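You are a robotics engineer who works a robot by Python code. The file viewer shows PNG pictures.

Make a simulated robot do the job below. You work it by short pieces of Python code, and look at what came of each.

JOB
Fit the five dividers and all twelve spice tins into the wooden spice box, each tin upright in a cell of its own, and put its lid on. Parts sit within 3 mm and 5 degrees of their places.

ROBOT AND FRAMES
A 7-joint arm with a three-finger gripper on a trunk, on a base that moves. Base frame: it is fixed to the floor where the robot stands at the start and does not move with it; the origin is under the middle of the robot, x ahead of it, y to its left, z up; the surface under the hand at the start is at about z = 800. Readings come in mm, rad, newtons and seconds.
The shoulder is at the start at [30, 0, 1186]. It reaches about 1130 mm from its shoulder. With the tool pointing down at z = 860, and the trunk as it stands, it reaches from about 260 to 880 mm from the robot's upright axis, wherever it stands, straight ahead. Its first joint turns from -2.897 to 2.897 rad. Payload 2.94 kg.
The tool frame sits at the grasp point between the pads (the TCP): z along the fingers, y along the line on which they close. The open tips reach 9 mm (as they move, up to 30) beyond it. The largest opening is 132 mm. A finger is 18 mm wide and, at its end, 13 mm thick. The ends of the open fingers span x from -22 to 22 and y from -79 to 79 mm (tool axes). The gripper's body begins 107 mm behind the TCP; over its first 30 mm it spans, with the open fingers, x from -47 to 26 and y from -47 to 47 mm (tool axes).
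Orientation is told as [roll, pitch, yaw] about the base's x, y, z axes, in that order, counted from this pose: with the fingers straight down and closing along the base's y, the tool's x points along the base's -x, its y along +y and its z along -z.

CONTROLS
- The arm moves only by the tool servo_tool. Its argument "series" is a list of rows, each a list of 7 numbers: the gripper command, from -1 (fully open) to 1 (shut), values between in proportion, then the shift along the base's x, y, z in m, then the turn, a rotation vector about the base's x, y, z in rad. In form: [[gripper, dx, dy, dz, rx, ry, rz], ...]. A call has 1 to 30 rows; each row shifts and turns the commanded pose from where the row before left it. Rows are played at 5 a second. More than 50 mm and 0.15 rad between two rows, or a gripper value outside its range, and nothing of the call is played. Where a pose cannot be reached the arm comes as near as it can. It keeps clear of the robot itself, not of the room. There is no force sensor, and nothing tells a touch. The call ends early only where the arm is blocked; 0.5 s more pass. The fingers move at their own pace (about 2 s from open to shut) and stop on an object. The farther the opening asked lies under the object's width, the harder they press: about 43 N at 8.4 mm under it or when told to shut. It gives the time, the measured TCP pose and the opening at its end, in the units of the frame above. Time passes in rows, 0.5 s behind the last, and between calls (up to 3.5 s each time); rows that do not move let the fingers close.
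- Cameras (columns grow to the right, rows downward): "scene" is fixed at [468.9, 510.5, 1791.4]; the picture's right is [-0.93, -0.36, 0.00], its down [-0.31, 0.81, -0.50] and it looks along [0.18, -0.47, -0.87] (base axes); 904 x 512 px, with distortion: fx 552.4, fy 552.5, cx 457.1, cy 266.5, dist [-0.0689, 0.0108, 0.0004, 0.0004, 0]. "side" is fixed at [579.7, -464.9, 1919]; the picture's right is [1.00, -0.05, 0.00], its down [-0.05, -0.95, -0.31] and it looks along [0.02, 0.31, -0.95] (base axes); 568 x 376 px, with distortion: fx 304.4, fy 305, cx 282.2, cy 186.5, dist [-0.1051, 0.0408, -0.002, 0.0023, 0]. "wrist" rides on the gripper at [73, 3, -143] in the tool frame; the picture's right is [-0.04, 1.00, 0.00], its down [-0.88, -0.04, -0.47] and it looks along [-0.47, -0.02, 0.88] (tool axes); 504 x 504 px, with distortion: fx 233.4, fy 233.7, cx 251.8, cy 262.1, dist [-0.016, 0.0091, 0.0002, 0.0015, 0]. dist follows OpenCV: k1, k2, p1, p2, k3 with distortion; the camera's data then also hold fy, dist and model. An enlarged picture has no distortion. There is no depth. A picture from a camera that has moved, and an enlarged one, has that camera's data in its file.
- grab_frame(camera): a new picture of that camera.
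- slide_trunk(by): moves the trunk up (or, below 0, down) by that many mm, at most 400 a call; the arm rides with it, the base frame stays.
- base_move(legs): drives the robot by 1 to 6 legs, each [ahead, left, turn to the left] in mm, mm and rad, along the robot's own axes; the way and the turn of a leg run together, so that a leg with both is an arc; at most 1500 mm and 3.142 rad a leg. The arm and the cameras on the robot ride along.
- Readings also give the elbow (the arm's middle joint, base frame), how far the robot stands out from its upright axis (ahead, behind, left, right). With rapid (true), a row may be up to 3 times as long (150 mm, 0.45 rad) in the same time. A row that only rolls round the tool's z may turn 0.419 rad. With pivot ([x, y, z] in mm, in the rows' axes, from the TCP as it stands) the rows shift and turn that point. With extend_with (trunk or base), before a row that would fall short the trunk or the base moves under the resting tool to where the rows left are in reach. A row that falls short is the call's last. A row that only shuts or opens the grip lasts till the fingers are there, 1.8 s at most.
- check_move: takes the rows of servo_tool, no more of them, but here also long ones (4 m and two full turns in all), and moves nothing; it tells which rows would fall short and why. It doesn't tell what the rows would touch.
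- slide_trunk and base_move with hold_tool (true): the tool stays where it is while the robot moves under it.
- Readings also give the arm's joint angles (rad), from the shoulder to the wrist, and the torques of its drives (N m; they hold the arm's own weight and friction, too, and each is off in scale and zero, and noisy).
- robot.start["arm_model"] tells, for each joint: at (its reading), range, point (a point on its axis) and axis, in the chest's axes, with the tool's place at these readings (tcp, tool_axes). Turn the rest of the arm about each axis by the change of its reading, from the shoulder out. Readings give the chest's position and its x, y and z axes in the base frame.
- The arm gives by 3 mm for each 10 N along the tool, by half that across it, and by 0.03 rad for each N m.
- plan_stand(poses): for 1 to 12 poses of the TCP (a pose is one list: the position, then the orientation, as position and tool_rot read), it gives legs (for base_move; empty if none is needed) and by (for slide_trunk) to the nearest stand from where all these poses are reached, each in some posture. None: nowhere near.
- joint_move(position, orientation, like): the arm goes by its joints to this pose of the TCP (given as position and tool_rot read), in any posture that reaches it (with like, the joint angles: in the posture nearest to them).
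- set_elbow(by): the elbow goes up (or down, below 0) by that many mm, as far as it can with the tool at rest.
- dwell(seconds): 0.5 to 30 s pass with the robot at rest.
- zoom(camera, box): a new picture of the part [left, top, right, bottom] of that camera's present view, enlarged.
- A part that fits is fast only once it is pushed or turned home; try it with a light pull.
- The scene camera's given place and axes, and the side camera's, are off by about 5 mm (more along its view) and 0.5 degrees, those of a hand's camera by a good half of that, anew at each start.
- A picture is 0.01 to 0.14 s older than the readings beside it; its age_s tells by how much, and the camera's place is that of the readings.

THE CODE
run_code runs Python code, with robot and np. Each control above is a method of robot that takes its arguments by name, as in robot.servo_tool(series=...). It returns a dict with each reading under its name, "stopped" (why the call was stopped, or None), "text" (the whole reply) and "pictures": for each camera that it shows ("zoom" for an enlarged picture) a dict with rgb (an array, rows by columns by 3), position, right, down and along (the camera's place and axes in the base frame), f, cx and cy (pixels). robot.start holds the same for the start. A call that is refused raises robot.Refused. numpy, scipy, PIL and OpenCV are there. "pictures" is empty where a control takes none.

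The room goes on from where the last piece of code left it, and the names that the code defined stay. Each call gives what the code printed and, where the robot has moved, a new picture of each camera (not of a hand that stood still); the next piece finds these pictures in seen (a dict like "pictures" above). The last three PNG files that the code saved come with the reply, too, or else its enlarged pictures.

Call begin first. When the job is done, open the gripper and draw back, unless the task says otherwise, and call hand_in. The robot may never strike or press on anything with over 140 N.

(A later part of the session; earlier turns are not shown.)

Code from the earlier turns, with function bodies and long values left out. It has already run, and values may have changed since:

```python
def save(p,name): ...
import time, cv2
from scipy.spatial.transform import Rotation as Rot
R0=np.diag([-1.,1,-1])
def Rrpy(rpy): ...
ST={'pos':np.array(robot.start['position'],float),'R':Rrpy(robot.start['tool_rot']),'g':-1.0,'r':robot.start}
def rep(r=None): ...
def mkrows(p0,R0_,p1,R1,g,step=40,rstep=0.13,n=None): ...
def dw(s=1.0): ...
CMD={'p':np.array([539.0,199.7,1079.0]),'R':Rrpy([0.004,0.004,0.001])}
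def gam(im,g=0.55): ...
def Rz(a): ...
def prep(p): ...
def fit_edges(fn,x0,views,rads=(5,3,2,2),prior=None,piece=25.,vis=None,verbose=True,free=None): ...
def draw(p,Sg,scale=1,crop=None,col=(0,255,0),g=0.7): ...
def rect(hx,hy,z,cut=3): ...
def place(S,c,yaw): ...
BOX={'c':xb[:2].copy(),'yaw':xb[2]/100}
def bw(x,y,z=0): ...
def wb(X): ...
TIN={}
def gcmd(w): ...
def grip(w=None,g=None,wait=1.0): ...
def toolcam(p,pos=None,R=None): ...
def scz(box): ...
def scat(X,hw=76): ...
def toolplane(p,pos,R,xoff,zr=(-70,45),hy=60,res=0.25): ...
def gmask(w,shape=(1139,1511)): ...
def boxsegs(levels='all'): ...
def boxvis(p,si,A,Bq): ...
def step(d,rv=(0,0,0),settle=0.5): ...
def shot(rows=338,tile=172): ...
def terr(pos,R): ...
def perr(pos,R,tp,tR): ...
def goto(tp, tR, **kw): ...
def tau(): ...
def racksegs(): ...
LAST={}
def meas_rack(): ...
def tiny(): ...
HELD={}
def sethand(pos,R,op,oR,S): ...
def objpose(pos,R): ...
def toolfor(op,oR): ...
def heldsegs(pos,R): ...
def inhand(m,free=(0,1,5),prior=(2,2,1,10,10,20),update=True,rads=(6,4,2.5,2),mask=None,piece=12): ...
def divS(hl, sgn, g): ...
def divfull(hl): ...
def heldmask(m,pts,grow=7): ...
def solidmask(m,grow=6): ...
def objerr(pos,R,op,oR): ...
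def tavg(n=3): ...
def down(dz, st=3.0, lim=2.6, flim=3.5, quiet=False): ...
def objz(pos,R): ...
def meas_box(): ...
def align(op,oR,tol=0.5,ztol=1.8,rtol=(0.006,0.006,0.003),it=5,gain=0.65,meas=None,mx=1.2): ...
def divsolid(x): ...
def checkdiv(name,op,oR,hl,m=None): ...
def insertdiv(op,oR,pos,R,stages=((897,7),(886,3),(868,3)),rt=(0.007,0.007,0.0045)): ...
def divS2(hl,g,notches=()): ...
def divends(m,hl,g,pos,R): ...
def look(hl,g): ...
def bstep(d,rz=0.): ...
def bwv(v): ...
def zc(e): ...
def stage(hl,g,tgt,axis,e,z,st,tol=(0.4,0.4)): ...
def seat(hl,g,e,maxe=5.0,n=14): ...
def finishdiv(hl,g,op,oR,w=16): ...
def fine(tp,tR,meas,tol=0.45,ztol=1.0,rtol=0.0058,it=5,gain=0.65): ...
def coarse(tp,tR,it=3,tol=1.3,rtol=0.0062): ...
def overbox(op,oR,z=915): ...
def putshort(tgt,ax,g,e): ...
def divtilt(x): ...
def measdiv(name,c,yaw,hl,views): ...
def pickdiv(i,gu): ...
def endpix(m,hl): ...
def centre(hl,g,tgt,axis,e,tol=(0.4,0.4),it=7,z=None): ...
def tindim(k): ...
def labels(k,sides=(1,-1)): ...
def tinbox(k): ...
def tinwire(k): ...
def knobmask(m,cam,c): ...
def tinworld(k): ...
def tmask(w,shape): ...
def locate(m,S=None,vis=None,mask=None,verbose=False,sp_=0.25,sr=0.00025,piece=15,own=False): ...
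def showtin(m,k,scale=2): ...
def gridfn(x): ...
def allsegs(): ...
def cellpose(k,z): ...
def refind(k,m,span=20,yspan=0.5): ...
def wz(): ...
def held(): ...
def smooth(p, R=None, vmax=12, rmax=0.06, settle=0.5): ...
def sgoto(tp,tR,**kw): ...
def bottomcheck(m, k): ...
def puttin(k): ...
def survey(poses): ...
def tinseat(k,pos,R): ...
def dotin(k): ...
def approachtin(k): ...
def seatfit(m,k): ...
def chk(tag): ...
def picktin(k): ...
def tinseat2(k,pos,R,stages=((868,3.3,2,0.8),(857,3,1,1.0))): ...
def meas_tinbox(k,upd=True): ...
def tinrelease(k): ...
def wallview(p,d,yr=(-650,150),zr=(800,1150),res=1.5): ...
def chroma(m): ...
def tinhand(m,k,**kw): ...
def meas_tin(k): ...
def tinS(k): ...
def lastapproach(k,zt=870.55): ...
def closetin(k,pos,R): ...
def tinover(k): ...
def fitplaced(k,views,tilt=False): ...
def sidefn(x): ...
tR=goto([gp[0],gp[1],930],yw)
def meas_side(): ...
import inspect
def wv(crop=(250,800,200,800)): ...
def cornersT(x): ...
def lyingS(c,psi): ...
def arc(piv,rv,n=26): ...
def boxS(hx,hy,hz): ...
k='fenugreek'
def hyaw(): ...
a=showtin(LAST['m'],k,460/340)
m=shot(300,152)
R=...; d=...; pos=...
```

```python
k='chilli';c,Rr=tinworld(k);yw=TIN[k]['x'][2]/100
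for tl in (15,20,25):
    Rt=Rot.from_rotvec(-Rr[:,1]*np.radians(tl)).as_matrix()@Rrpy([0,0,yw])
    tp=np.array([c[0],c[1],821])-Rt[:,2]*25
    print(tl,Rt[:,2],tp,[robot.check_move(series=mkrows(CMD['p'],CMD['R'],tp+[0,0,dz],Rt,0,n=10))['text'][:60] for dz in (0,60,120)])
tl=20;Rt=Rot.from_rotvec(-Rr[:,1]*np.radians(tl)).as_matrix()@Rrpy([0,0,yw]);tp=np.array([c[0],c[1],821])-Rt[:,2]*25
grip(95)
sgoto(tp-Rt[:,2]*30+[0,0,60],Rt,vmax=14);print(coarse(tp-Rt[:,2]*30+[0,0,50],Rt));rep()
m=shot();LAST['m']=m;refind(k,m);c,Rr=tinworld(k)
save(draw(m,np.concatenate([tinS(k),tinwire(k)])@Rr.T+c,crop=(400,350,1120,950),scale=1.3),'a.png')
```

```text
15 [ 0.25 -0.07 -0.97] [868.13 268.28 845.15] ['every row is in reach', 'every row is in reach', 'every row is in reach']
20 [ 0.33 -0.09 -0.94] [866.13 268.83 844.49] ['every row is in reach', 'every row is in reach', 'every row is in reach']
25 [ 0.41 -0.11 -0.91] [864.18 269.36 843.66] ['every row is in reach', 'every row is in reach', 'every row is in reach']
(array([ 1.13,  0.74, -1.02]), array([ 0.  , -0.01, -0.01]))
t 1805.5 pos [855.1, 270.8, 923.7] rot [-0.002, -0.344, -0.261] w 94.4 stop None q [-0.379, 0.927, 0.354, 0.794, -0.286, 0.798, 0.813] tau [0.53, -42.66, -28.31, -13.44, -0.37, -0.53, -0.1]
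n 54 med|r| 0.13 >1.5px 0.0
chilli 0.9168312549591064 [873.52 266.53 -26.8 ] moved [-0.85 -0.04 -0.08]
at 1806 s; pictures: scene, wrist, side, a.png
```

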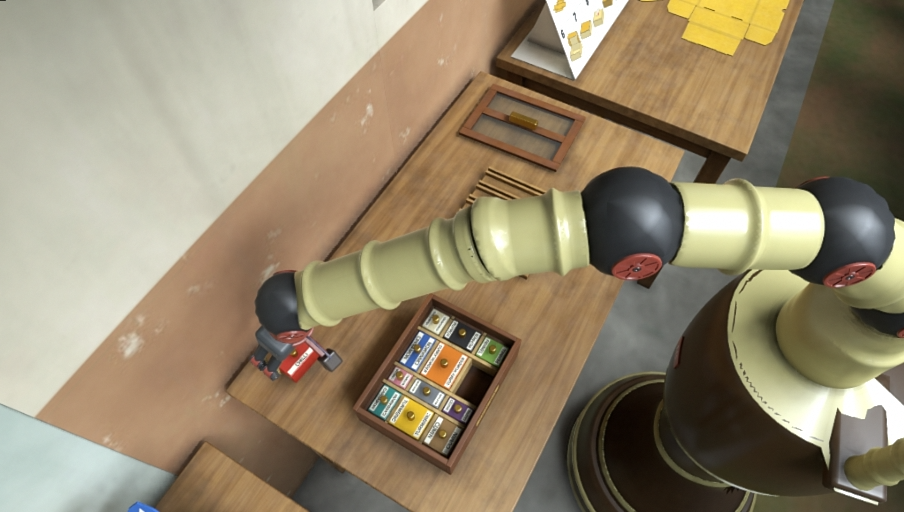

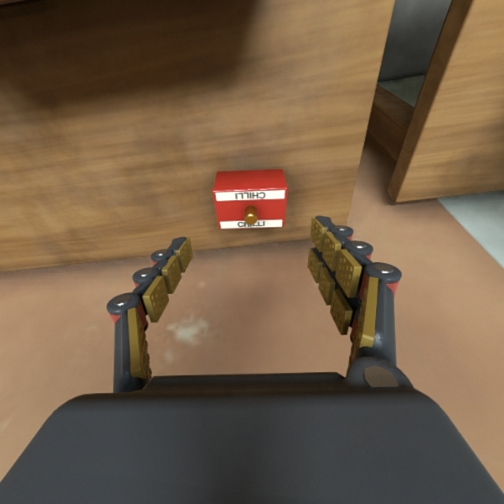

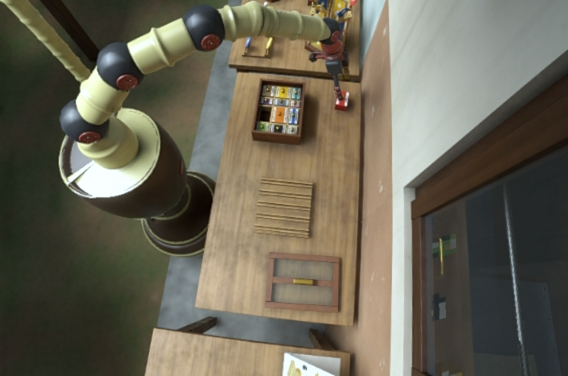

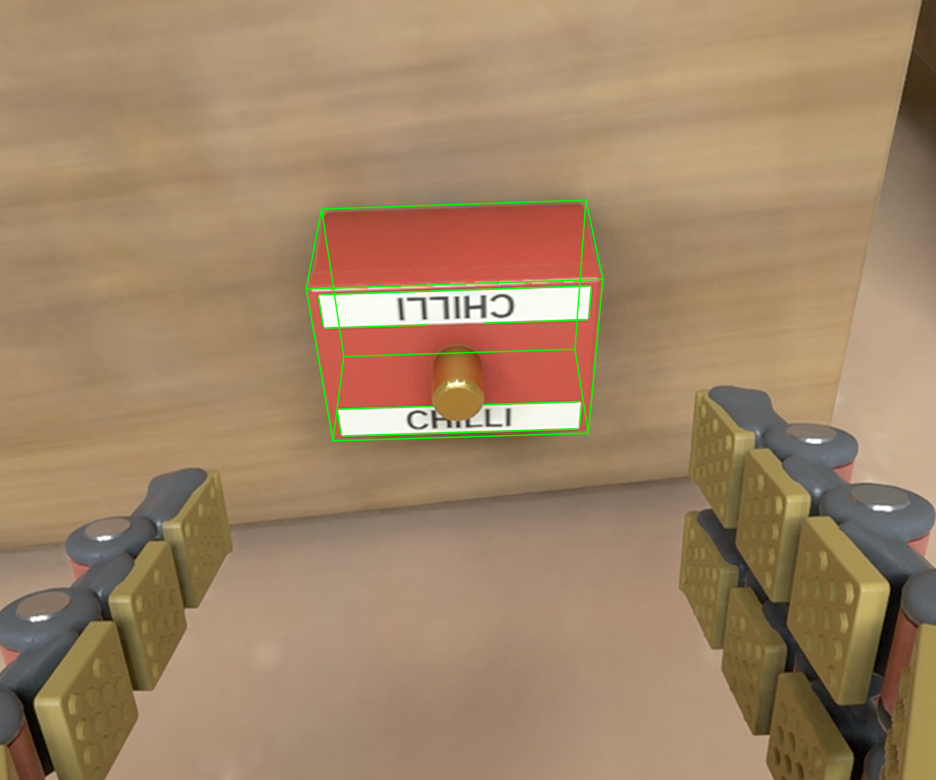

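```python
print(tindim(k))
tp=np.array([c[0],c[1],820])-Rt[:,2]*25
sgoto(tp+[0,0,25],Rt,vmax=7);print(coarse(tp+[0,0,22],Rt))
assert down(ST['pos'][2]-tp[2],st=6,lim=3.2)
print(coarse(tp,Rt));rep()
print(grip(78),grip(62));rep();pg=ST['pos'].copy();Rg=ST['R'].copy()
sethand(pg,Rg,c,Rr,tinS(k))
smooth(CMD['p']+[0,0,15],vmax=3);rep()
m=shot();LAST['m']=m
print(inhand(m,free=(0,1,2,5),prior=(2,2,2,10,10,20),mask=m['mask']))
op,oR=objpose(ST['pos'],ST['R']);print(op,Rot.from_matrix(oR).as_rotvec())
save(draw(m,np.concatenate([tinS(k),tinwire(k)])@oR.T+op,crop=(400,350,1120,950),scale=1.2),'a.png')
```

```text
(23.849999999999998, 35.85, 22.2, 12.75, 33.25)
(array([ 1.67,  0.19, -0.31]), array([ 0.01, -0.  ,  0.  ]))
   down 859.0(-1.2,-0.2) 852.7(-1.9,-0.5) 848.1(-1.0,-0.1) 843.0(-0.5,-0.3)
(array([-0.33,  0.49, -0.01]), array([-0., -0.,  0.]))
t 1818.3 pos [865.6, 268.3, 843.5] rot [0.001, -0.347, -0.27] w 94.4 stop None q [-0.372, 1.068, 0.354, 0.716, -0.307, 0.735, 0.845] tau [0.21, -44.58, -27.99, -12.54, -0.44, -0.7, -0.1]
78.5 71.6
t 1823.6 pos [865.8, 268.3, 843.8] rot [-0.002, -0.349, -0.27] w 71.6 stop None q [-0.372, 1.072, 0.349, 0.712, -0.307, 0.742, 0.843] tau [0.75, -42.73, -26.95, -11.38, -0.27, -0.45, -0.09]
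t 1826.2 pos [865.1, 267.9, 858.6] rot [-0.002, -0.349, -0.27] w 71.6 stop None q [-0.372, 1.045, 0.351, 0.728, -0.304, 0.75, 0.838] tau [0.11, -44.68, -28.26, -12.79, -0.49, -0.64, -0.11]
(array([ 0.21, -0.15,  0.51,  0.  ,  0.  , -0.94]), 14, 0.1)
[872.98 265.93 854.51] [-0.   -0.   -0.27]
at 1826 s; pictures: scene, wrist, side, a.png
```

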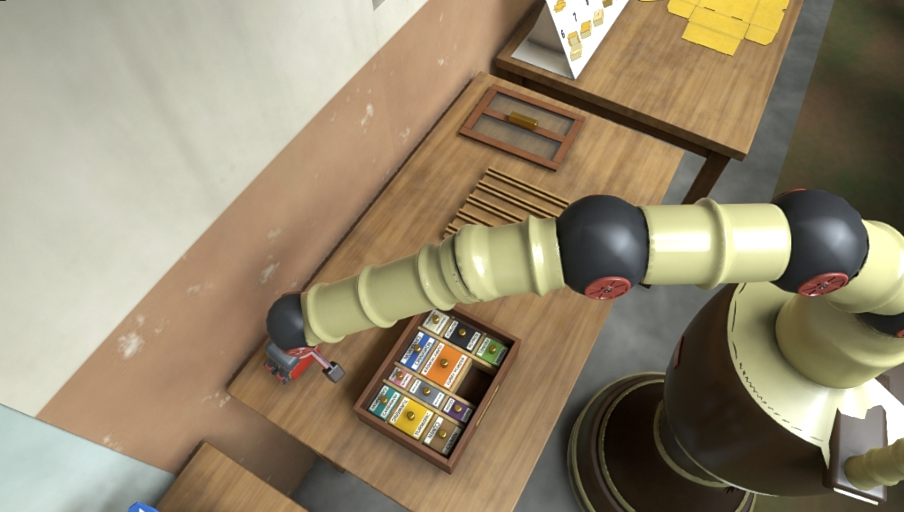

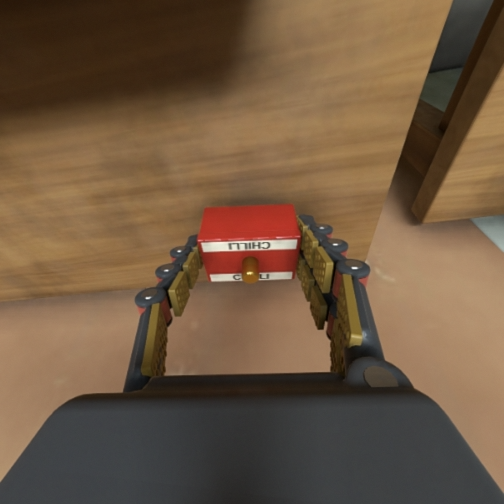

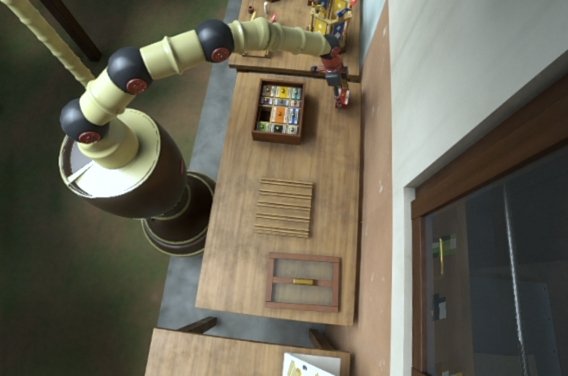

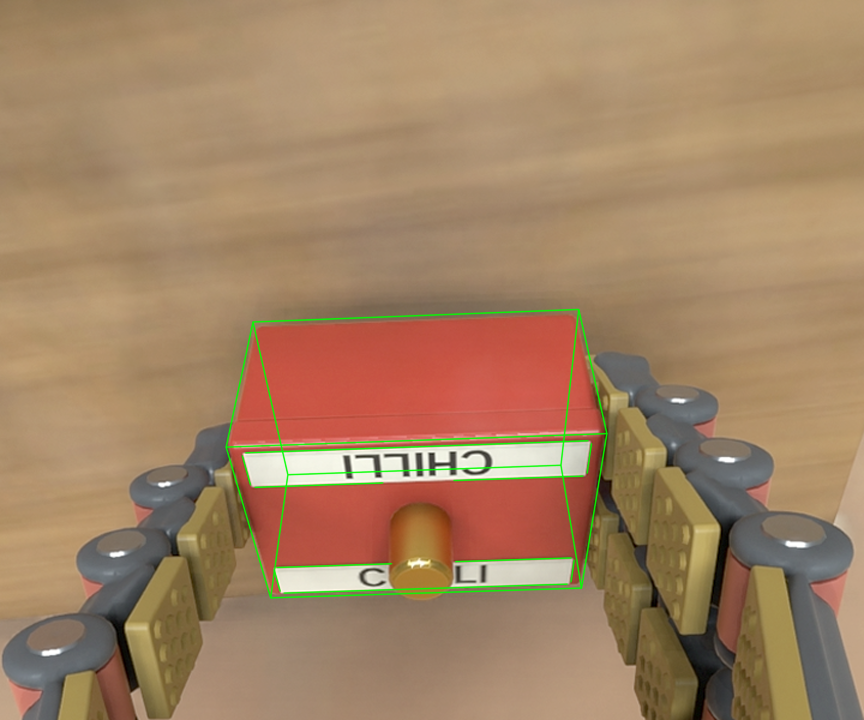

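```python
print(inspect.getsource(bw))
def objgo(bx,by,z,vmax=12):
    op=np.array(bw([bx,by,z]),float).ravel();tp,tR=toolfor(op,Rz(BOX['yaw']));sgoto(tp,tR,vmax=vmax);assert ST['r']['width']>68;return tp,tR
objgo(230,-60,872);objgo(200,-212,872);objgo(-75,-212,872);rep()
tp,tR=objgo(-75,-212,848,vmax=5);print(coarse(tp,tR))
m=shot();LAST['m']=m
print(inhand(m,free=(0,1,2,5),prior=(2,2,2,10,10,20),mask=m['mask']))
op,oR=objpose(ST['pos'],ST['R']);print(op,Rot.from_matrix(oR).as_rotvec())
ok=down(op[2]-839.2+1.5,st=1.5,lim=1.8,flim=2.5)
op,oR=objpose(ST['pos'],ST['R']);print(op)
grip(88);smooth(CMD['p']+[0,0,45],vmax=8)
TIN[k]['x'][:3]=[op[0],op[1],BOX['yaw']*100]
sgoto([op[0],op[1],965],Rrpy([0,0,BOX['yaw']]));grip(28)
m=shot();LAST['m']=m;refind(k,m);c,Rr=tinworld(k)
save(draw(m,np.concatenate([tinS(k),tinwire(k)])@Rr.T+c,crop=(400,350,1120,950),scale=1.2),'a.png')
```

```text
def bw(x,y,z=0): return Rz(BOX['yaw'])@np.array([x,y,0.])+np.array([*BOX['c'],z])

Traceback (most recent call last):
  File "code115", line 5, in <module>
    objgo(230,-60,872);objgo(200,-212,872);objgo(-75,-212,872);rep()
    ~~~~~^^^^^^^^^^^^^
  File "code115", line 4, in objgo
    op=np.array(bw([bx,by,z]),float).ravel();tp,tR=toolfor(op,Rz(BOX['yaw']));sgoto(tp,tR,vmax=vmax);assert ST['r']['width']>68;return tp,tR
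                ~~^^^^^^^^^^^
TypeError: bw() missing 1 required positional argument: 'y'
at 1826 s; pictures: none, as the robot has not moved
```

```python
def objgo(bx,by,z,vmax=12):
    op=bw(bx,by,z);tp,tR=toolfor(op,Rz(BOX['yaw']));sgoto(tp,tR,vmax=vmax);assert ST['r']['width']>68;return tp,tR
objgo(230,-60,872);objgo(200,-212,872);objgo(-75,-212,872);rep()
tp,tR=objgo(-75,-212,848,vmax=5);print(coarse(tp,tR))
m=shot();LAST['m']=m
print(inhand(m,free=(0,1,2,5),prior=(2,2,2,10,10,20),mask=m['mask']))
op,oR=objpose(ST['pos'],ST['R']);print(op,Rot.from_matrix(oR).as_rotvec())
ok=down(op[2]-839.2+1.5,st=1.5,lim=1.8,flim=2.5)
op,oR=objpose(ST['pos'],ST['R']);print(op)
grip(88);smooth(CMD['p']+[0,0,45],vmax=8)
TIN[k]['x'][:3]=[op[0],op[1],BOX['yaw']*100]
sgoto([op[0],op[1],965],Rrpy([0,0,BOX['yaw']]));grip(28)
m=shot();LAST['m']=m;refind(k,m);c,Rr=tinworld(k)
save(draw(m,np.concatenate([tinS(k),tinwire(k)])@Rr.T+c,crop=(400,350,1120,950),scale=1.2),'a.png')
```

```text
t 1840.9 pos [487.7, 25.3, 873.9] rot [-0.003, -0.347, -0.159] w 71.6 stop None q [-0.106, -0.297, 1.33, 1.655, -0.679, 0.145, 0.925] tau [0.59, -17.1, -22.86, -8.26, -0.16, -0.5, -0.17]
(array([-0.67,  1.02, -0.71]), array([ 0., -0.,  0.]))
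(array([ 0.42, -0.17, -0.46,  0.  ,  0.  ,  2.51]), 13, 0.23)
[497.72  19.29 848.24] [-0.    0.   -0.17]
   HELD UP 850.4(-1.1,-0.1) 849.5(-0.7,-0.4) 848.1(-0.7,0.0) 846.1(-1.4,-0.4) 844.5(-1.7,0.0) 844.1(-0.8,0.1) 843.6(0.0,1.7) 843.6(1.3,4.2) [-0.69  3.82  4.48  2.54  0.03  0.23  0.08]
[497.73  19.52 839.05]
n 44 med|r| 0.14 >1.5px 0.0
chilli 0.8792427778244019 [496.05  18.95 -16.99] moved [-1.69 -0.57 -0.51]
at 1864 s; pictures: scene, wrist, side, a.png
```

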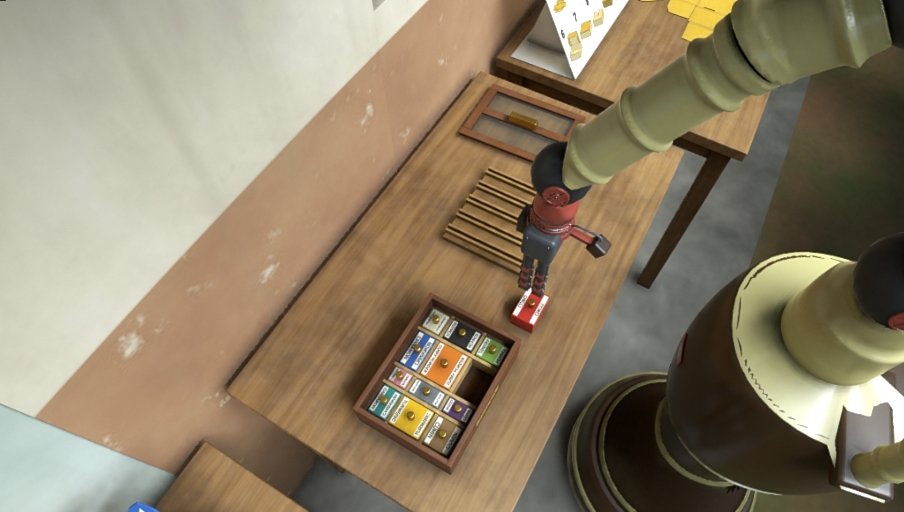

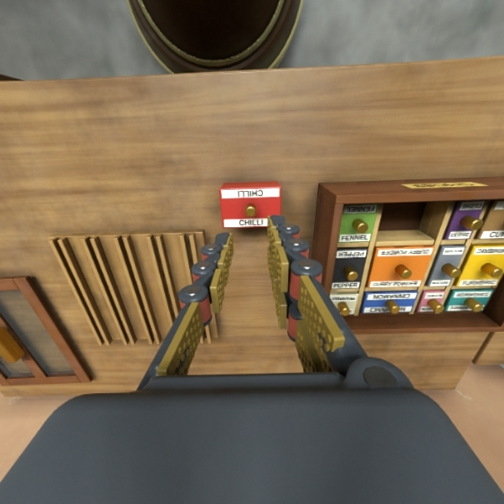

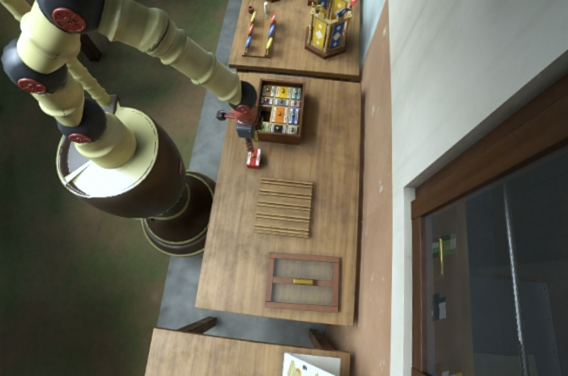

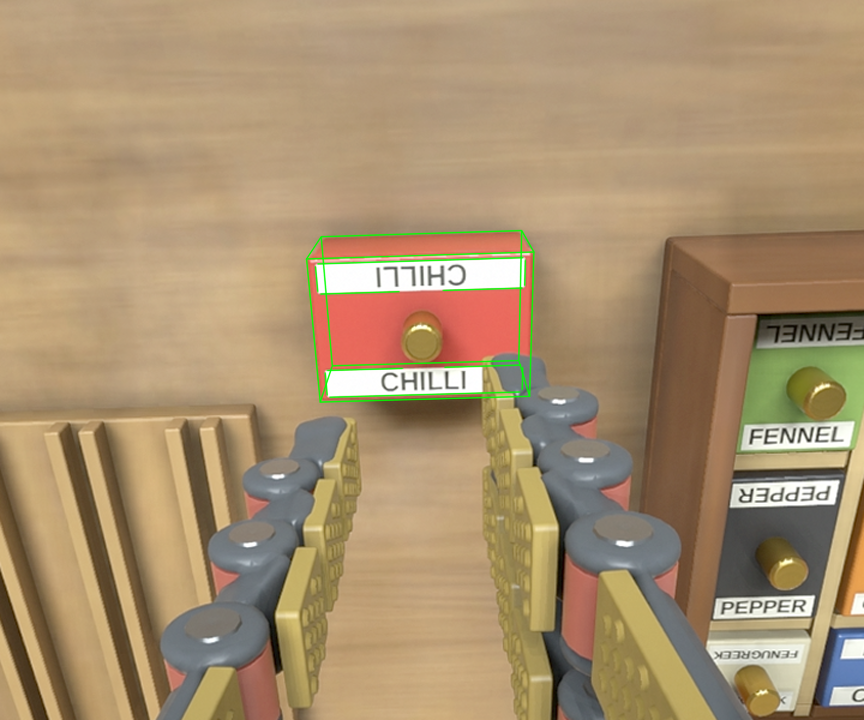

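```python
rep();k='chilli';LAST['hold']=False
dotin(k);rep()
```

```text
t 1864.2 pos [498.3, 18.8, 964.4] rot [-0.004, 0.001, -0.162] w 27.8 stop None q [-0.042, 0.155, 0.546, 1.883, -0.009, 0.555, 0.211] tau [0.07, -23.07, -20.52, -7.58, -0.03, 0.05, -0.18]
   err [-0.05  1.09  0.27] [1.9 4.7 2. ]
   err [ 0.57 -1.4  -0.36] [2.  5.7 1.1]
   err [ 0.64  1.31 -1.02] [2.5 2.6 2. ]
   err [-0.25  0.47 -0.56] [2.5 2.6 2. ]
   at grip [-0.51 -1.12 -0.44] (22, 0.18411977906714563)
closed 10.9 10.9 [ 0.4 -2.1] (22, 0.26) [-0.18  1.04 31.84] bottom [-0.43  0.54  0.03]
lifted w 10.9 [0.   0.02 0.01 0.15] (22, 0.28) [-0.18  1.06 31.85]
Traceback (most recent call last):
  File "code75", line 23, in puttin
    pos,R,d=tinover(k)
            ~~~~~~~^^^
  File "code94", line 6, in tinover
    op[2]=931;pos,R,d=align(op,oR,tol=1.5,ztol=6,rtol=(0.009,0.009,0.010),meas=meas_tinbox(k),mx=3.5,gain=0.85)
                      ~~~~~^^^^^^^^^^^^^^^^^^^^^^^^^^^^^^^^^^^^^^^^^^^^^^^^^^^^^^^^^^^^^^^^^^^^^^^^^^^^^^^^^^^^
  File "code30", line 29, in align
    pos,R=(meas or meas_box)();d,rv=objerr(pos,R,op,oR);db=d@Rz(BOX['yaw']);print('   z%.0f err'%op[2],db,np.round((rv@Rz(BOX['yaw']))*1000,1),LAST['info'])
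          ~~~~~~~~~~~~~~~~~~^^
  File "code87", line 7, in f
    HELD['p'],HELD['R']=keep;raise RuntimeError('in-hand fit changed %s'%(ih,))
                             ^^^^^^^^^^^^^^^^^^^^^^^^^^^^^^^^^^^^^^^^^^^^^^^^^^
RuntimeError: in-hand fit changed (array([ 0.03, -0.  ,  6.01, -0.  , -0.  ,  2.99]), 27, 0.12)
at 1893 s; pictures: scene, wrist, side, a.png
```

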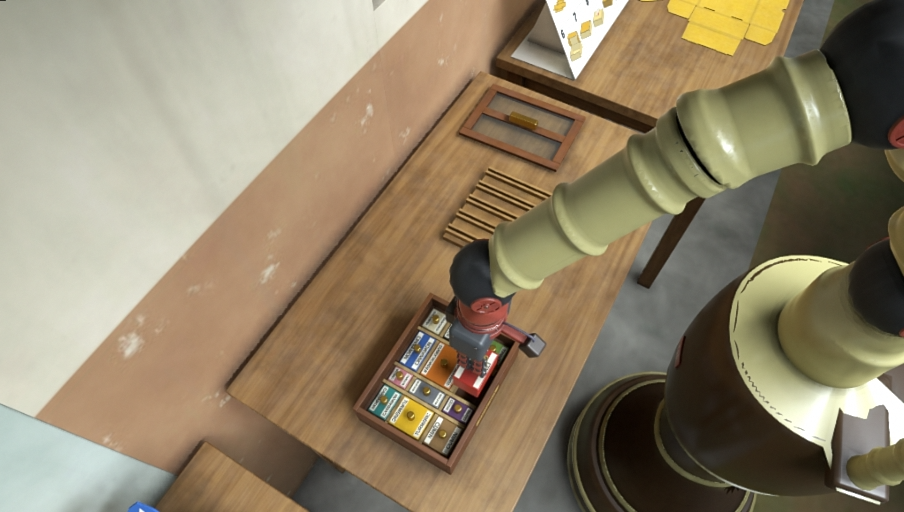

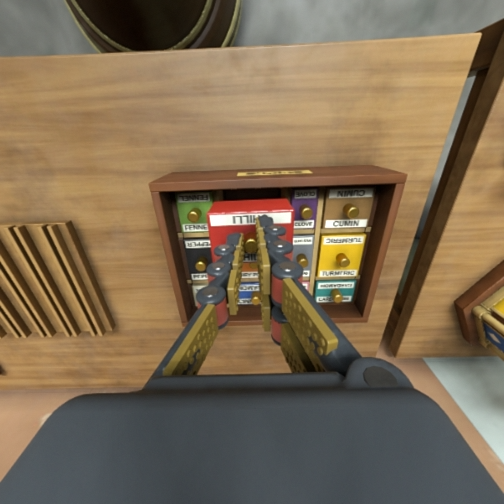

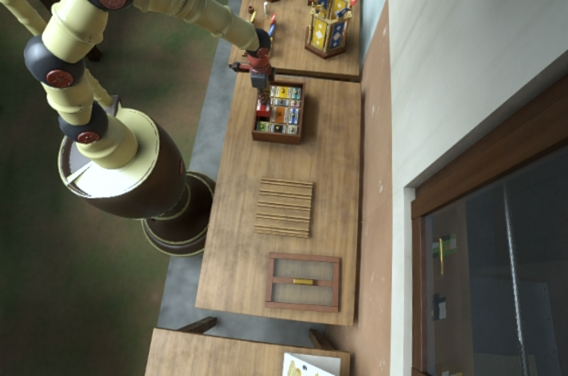

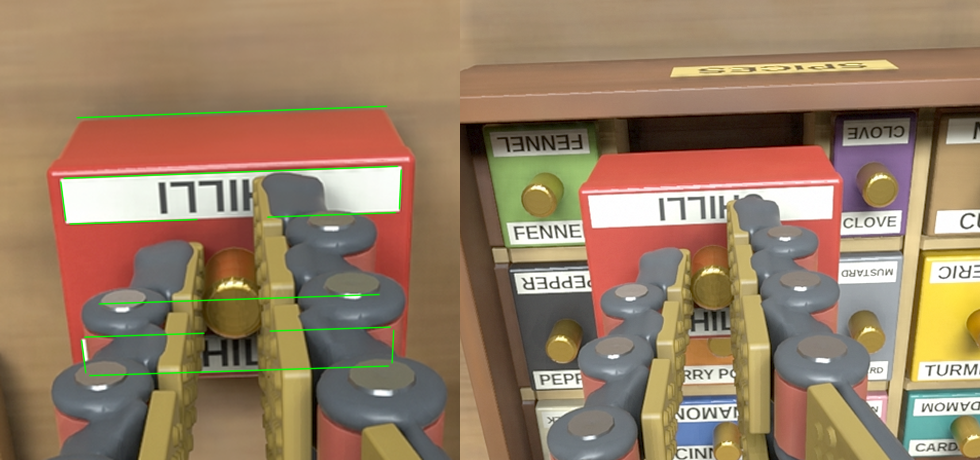

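```python
def meas_tinbox2(k):
    def f():
        held();m=shot();LAST['m']=m;keep=(HELD['p'].copy(),HELD['R'].copy());ih=tinhand(m,k,multi=True)
        if ih[1]<10 or ih[2]>0.55 or np.abs(ih[0][:2]).max()>0.9 or abs(ih[0][5])>40 or ih[0][2]<-1.5:
            HELD['p'],HELD['R']=keep;raise RuntimeError('in-hand fit changed %s'%(ih,))
        pos,R=locate(m,allsegs(),boxvis,mask=heldmask(m,HELD['hull'])*solidmask(m,4))
        LAST['info']='ih %s z %.1f | loc %s %d %.2f'%(np.round(ih[0][[1,2,5]],1),HELD['p'][2],np.round(m['loc'][0][:3],1),m['loc'][1],m['loc'][2])
        return pos,R
    return f
HELD['p'][2]+=6.0;LAST['pic']=None;f=meas_tinbox2(k)
try:
    op,oR=cellpose(k,926)
    pos,R,d=align(op,oR,tol=1.5,ztol=9,rtol=(0.009,0.009,0.010),meas=f,mx=2.5,gain=0.8);print('bottom',bottomcheck(LAST['m'],k),'w',ST['r']['width'])
    assert down(objz(pos,R)-891,st=5,lim=3.5,quiet=True)
    op[2]=891;pos,R,d=align(op,oR,tol=0.5,ztol=1.9,rtol=(0.008,0.008,0.008),meas=f,it=7);print('bottom',bottomcheck(LAST['m'],k),'w',ST['r']['width'])
    if np.abs(d[:2]).max()<0.75:
        ok=down(objz(pos,R)-881,st=2.5,lim=3.3,quiet=True);op[2]=881
        pos,R,d=align(op,oR,tol=0.65,ztol=9,rtol=(0.015,0.015,0.015),meas=f,it=3 if ok else 0,mx=0.9)
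        if ok and d[2]>-2.8:
            ok,pos,R=tinseat2(k,pos,R);print('seat',ok)
            if ok: tinrelease(k)
finally:
    save(LAST['pic'] if LAST['pic'] is not None else showtin(LAST['m'],k,2.5),'a.png')
```

```text
z926 err [-0.49  1.05 -2.22] [ 1.   3.  -6.3] ih [0.  0.1 2.8] z 37.9 | loc [-1.3 -1.3 -0.4] 84 0.20
bottom [-0.59  0.31 -0.03] w 10.9
   z891 err [ 1.19  0.61 -2.07] [ 1.   2.9 -5.6] ih [-0.   0.  -0.1] z 37.9 | loc [-0.5  0.1  0.2] 70 0.14
   z891 err [-0.11  0.42 -0.06] [ 1.   3.  -5.5] ih [-0.  0.  0.] z 37.9 | loc [0.3 0.7 0.7] 70 0.12
bottom [-0.41  0.02  0.07] w 10.9
   z881 err [0.88 0.01 0.59] [ 0.   4.  -2.9] ih [ 0.  -0.  -0.7] z 37.9 | loc [ 0.1  0.4 -0.4] 70 0.16
   z881 err [0.47 0.26 0.55] [ 1.9  2.  -5. ] ih [-0.   0.   0.4] z 37.9 | loc [ 0.1  0.6 -0.3] 71 0.21
   z868 err [ 0.62  0.37 -1.05] [ 1.9  2.  -4.8] ih [-0.   0.  -0.3] | loc [-0.4  0.9  0.4] 67 0.20
   z857 err [-0.33  0.03  0.95] [ 0.9  0.1 -5. ] ih [-0.  -0.  -1.5] | loc [ 0.   0.2 -0.1] 64 0.31
   z851 err [ 0.83 -1.31  0.12] [ 3.9  3.  -4.1] ih [-0.  -0.1 -2.1] | loc [-0.7  0.4 -0.6] 61 0.39
seat True
chilli     off centre [-0.63  0.88] yaw deg 0.06 top z 851.3 tilt deg [0. 0.] 108 0.23
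at 1941 s; pictures: scene, wrist, side, a.png
```

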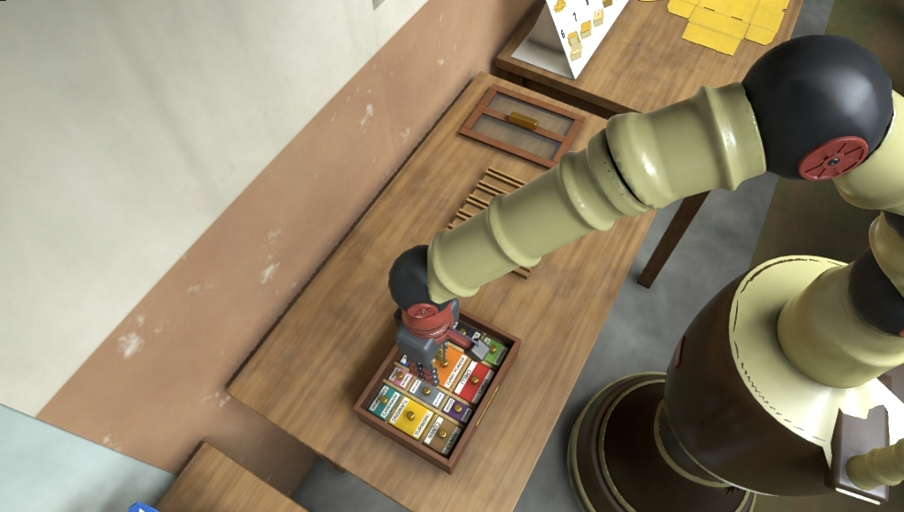

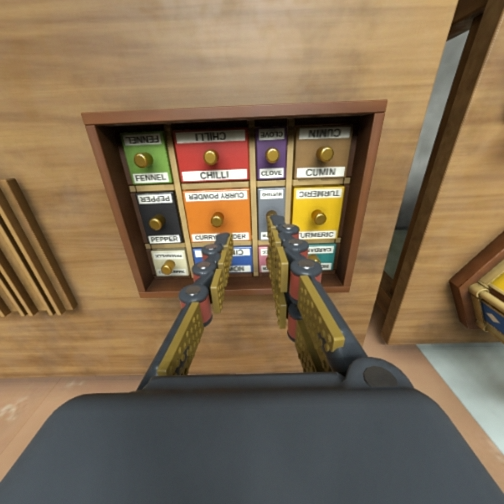

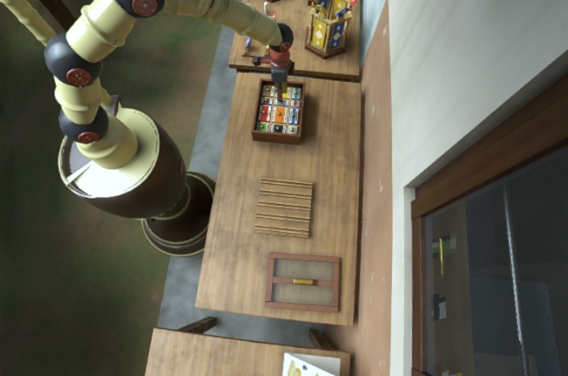

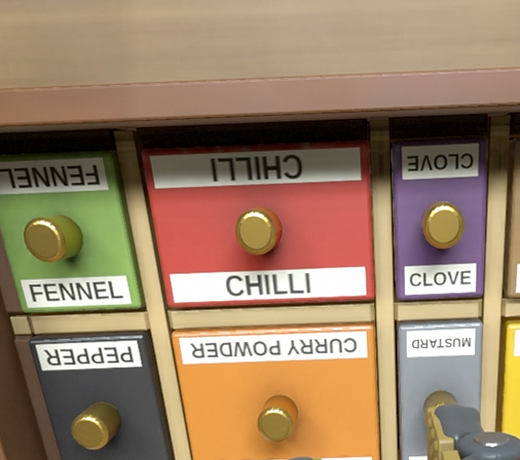

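```python
smooth(CMD['p']+[0,0,15]);grip(g=-1)
VS=survey([((50,-70,965),0),((105,-30,965),0),((105,50,965),0),((50,70,965),0),((75,0,990),0)])
for kk in TIN:
    try: fitplaced(kk,VS,True)
    except Exception as e: print(kk,e)
save(gam(VS[-1]['rgb'][150:850,300:1200],0.75),'a.png')
```

```text
turmeric   off centre [0.92 0.67] yaw deg -0.13 top z 851.0 tilt deg [ 0.34 -0.49] 186 0.25
pepper     off centre [-0.04 -0.57] yaw deg 0.31 top z 850.8 tilt deg [-0.15 -0.21] 150 0.21
fennel     off centre [-0.74  0.08] yaw deg 0.29 top z 851.0 tilt deg [ 0.57 -0.41] 122 0.29
clove      off centre [-0.46  0.12] yaw deg 0.30 top z 851.1 tilt deg [-0.07 -0.44] 88 0.19
cumin      off centre [0.3  0.26] yaw deg -0.20 top z 851.0 tilt deg [-0.2  -0.22] 152 0.35
nutmeg     off centre [-0.26  0.02] yaw deg 0.94 top z 851.1 tilt deg [-0.6   0.12] 91 0.2
cinnamon   off centre [-0.77  0.65] yaw deg 0.33 top z 851.1 tilt deg [ 0.16 -0.44] 263 0.18
curry      off centre [-0.49  0.26] yaw deg 0.02 top z 850.7 tilt deg [ 0.11 -0.58] 270 0.23
chilli     off centre [-0.71  0.85] yaw deg 0.04 top z 851.0 tilt deg [ 0.1  -0.13] 220 0.3
cardamom   off centre [-0.7   0.58] yaw deg -0.02 top z 851.3 tilt deg [-0.11 -0.19] 170 0.14
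mustard    off centre [-0.05  0.59] yaw deg 0.10 top z 850.8 tilt deg [-0.19 -0.28] 110 0.33
fenugreek  off centre [ 0.88 -0.39] yaw deg -0.85 top z 851.1 tilt deg [0.58 0.23] 113 0.19
at 1953 s; pictures: scene, wrist, side, a.png
```

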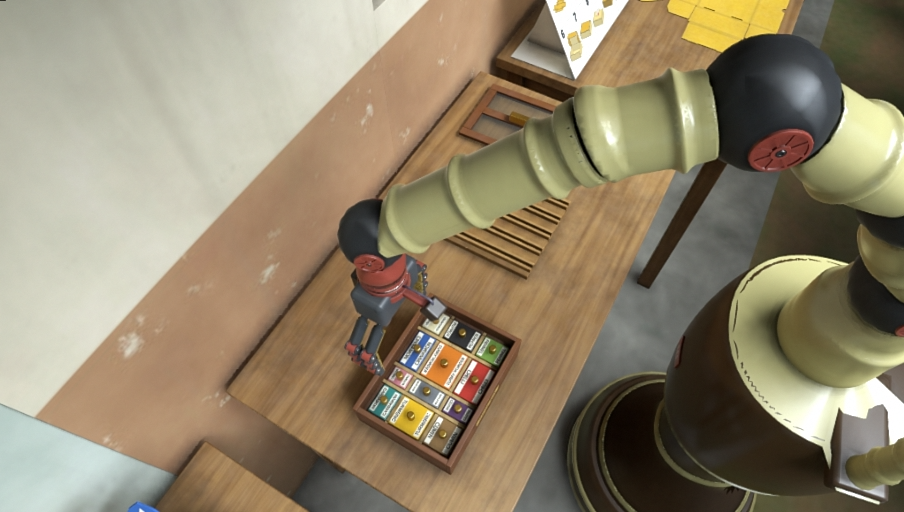

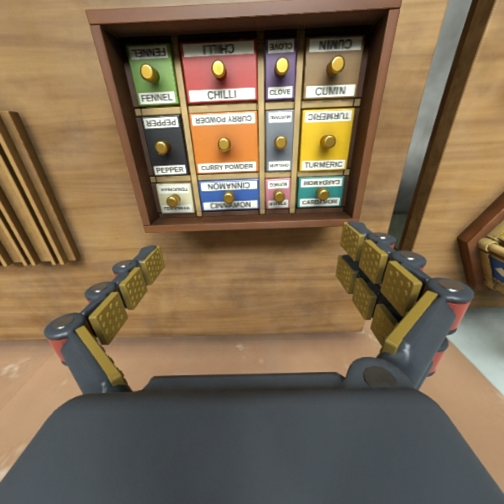

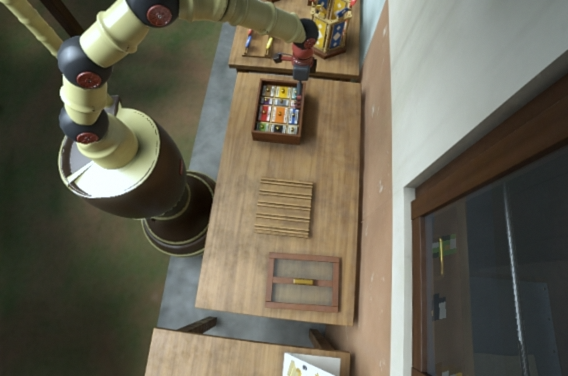

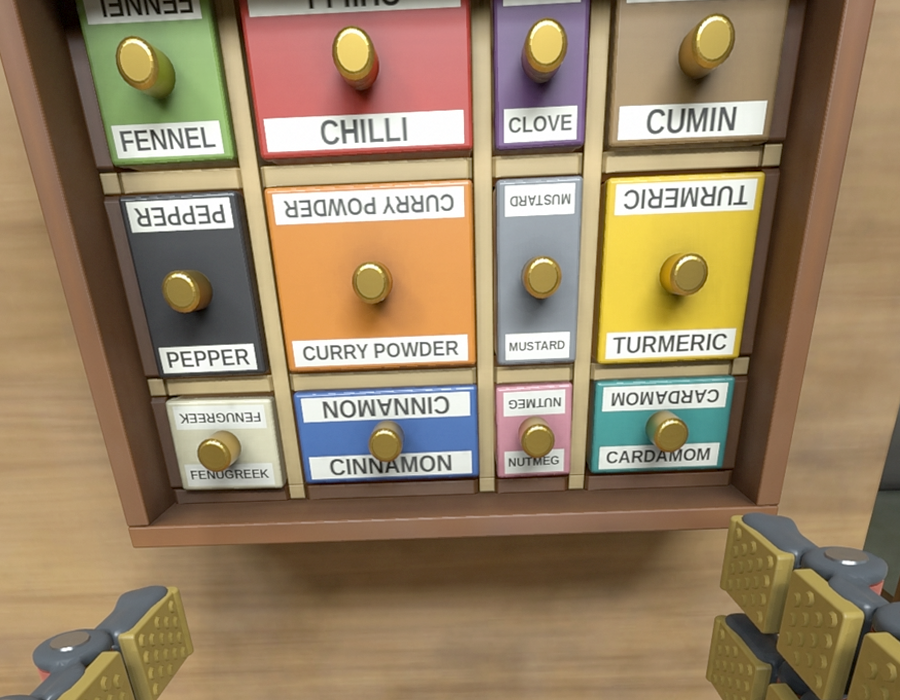

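```python
VL=[]
for p,yw in (((700,-440,975),-0.13),((620,-470,930),-0.13),((655,-500,950),-1.70),((655,-400,950),1.44)):
    try:
        sgoto(p,Rrpy([0,0,yw]),vmax=25,rmax=0.12);dw(0.5);VL.append(shot())
    except Exception as e: print(p,e)
rep()
save(np.vstack([np.hstack([cv2.resize(gam(v['rgb'],0.75),None,fx=0.5,fy=0.5,interpolation=cv2.INTER_AREA) for v in VL[i:i+2]]) for i in (0,2)]),'a.png')
```

```text
t 1978.5 pos [654.4, -398.1, 952.8] rot [0.001, -0.004, 1.446] w 131.8 stop None q [0.571, 0.747, 0.337, 1.084, 0.003, 0.972, -2.021] tau [0.67, -39.43, -26.51, -11.23, -0.13, 0.15, -0.18]
at 1978 s; pictures: scene, wrist, side, a.png
```

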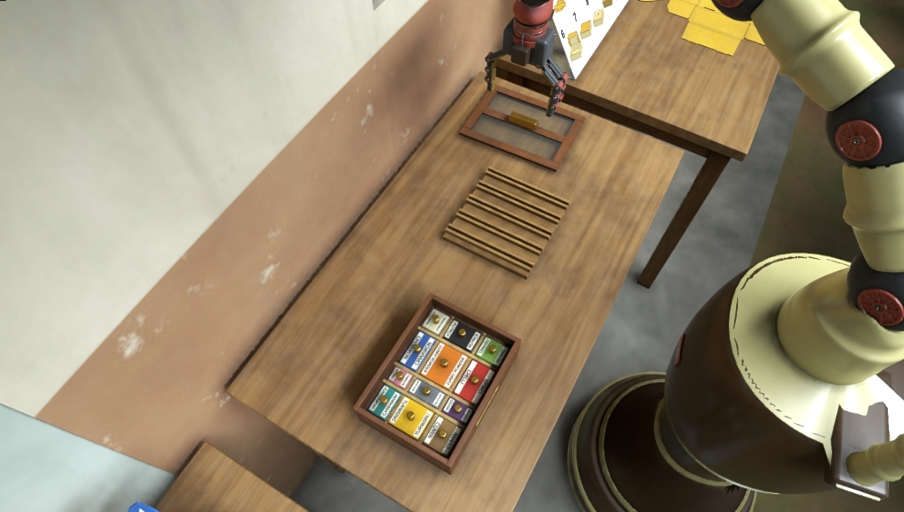

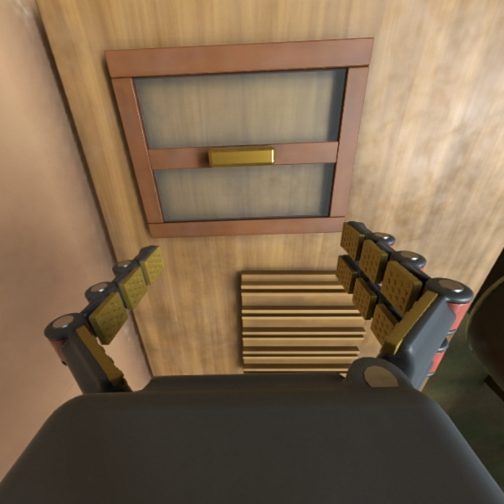

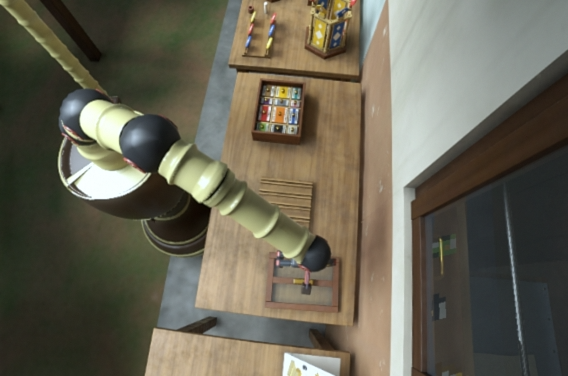

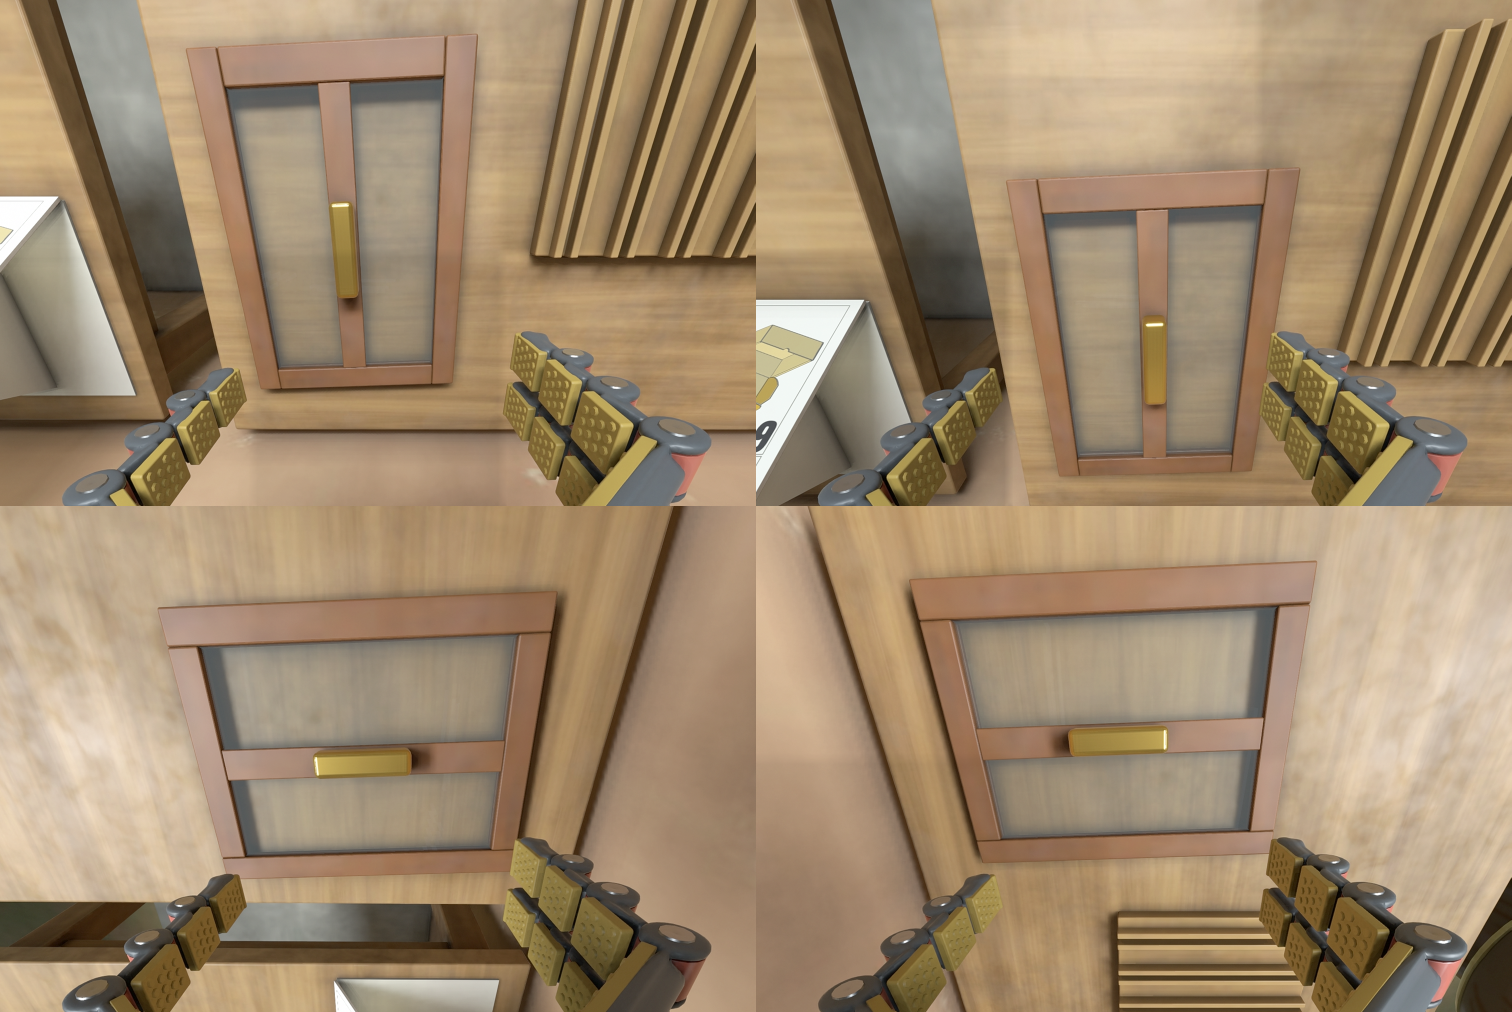

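```python
for v in VL: prep(v)
def lidS(x):
    hx,hy,z,wx,wy,bb,zb=x[3:10]
    S=rect(hx,hy,z,4)+[((s*wx,t*(bb+4),z),(s*wx,t*(wy-4),z)) for s in(1,-1) for t in(1,-1)]+[((-wx+4,t*wy,z),(wx-4,t*wy,z)) for t in(1,-1)]+[((s*45,t*bb,zb),(s*(wx-4),t*bb,zb)) for s in(1,-1) for t in(1,-1)]
    return np.array(S,float)
lidfn=lambda x:place(lidS(x),x[:2],x[2]/100)
x0=[653.6,-457,-13,127,95.5,813.5,107,76,10.5,813]
xl=fit_edges(lidfn,x0,VL,rads=(14,8,4,2.5),piece=15);print(xl)
save(np.hstack([draw(VL[0],lidfn(xl),crop=(350,40,980,800),scale=1),draw(VL[2],lidfn(xl),crop=(300,100,1130,860),scale=1)]),'a.png')
```

```text
n 389 med|r| 0.51 >1.5px 0.17
[ 653.82 -456.52  -12.68  126.97   95.73  812.23  106.69   75.35   10.6   814.89]
at 1978 s; pictures: a.png
```

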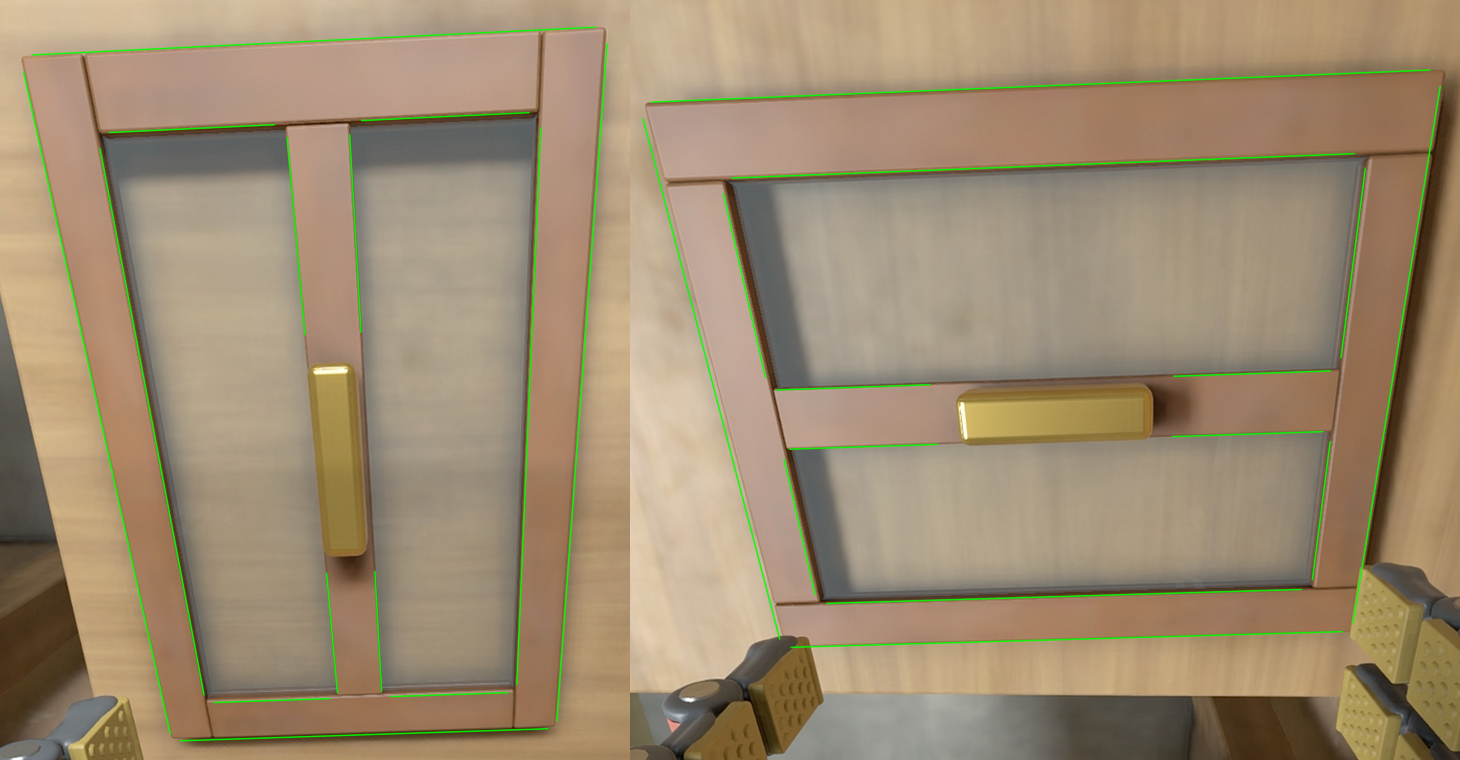

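```python
lyaw=xl[2]/100;ex=np.array([np.cos(lyaw),np.sin(lyaw),0]);ey=np.array([-ex[1],ex[0],0]);LC=np.array([xl[0],xl[1],0])
sgoto(LC-ex*150+[0,0,955],Rrpy([0,0,lyaw]),vmax=25,rmax=0.12)
Rl=Rot.from_rotvec(-ey*np.radians(45)).as_matrix()@Rrpy([0,0,lyaw])
sgoto(LC-ex*150+ey*35+[0,0,900],Rl,vmax=15,rmax=0.08);sgoto(LC-ex*150+ey*35+[0,0,852],Rl,vmax=8);dw(0.5);rep()
m=shot(378,130);VL.append(m);prep(m)
save(draw(m,lidfn(xl)[:0],crop=(300,600,1100,1000),scale=1.8,g=0.6)[::-1,::-1].copy(),'a.png')
```

```text
t 1989.7 pos [509.7, -401.9, 853.3] rot [-0.004, -0.785, -0.121] w 131.8 stop None q [0.915, 0.054, 1.529, 1.047, 1.749, 0.536, -2.4] tau [0.71, -24.51, -23.85, -8.6, 0.57, 1.51, -0.11]
at 1990 s; pictures: scene, wrist, side, a.png
```

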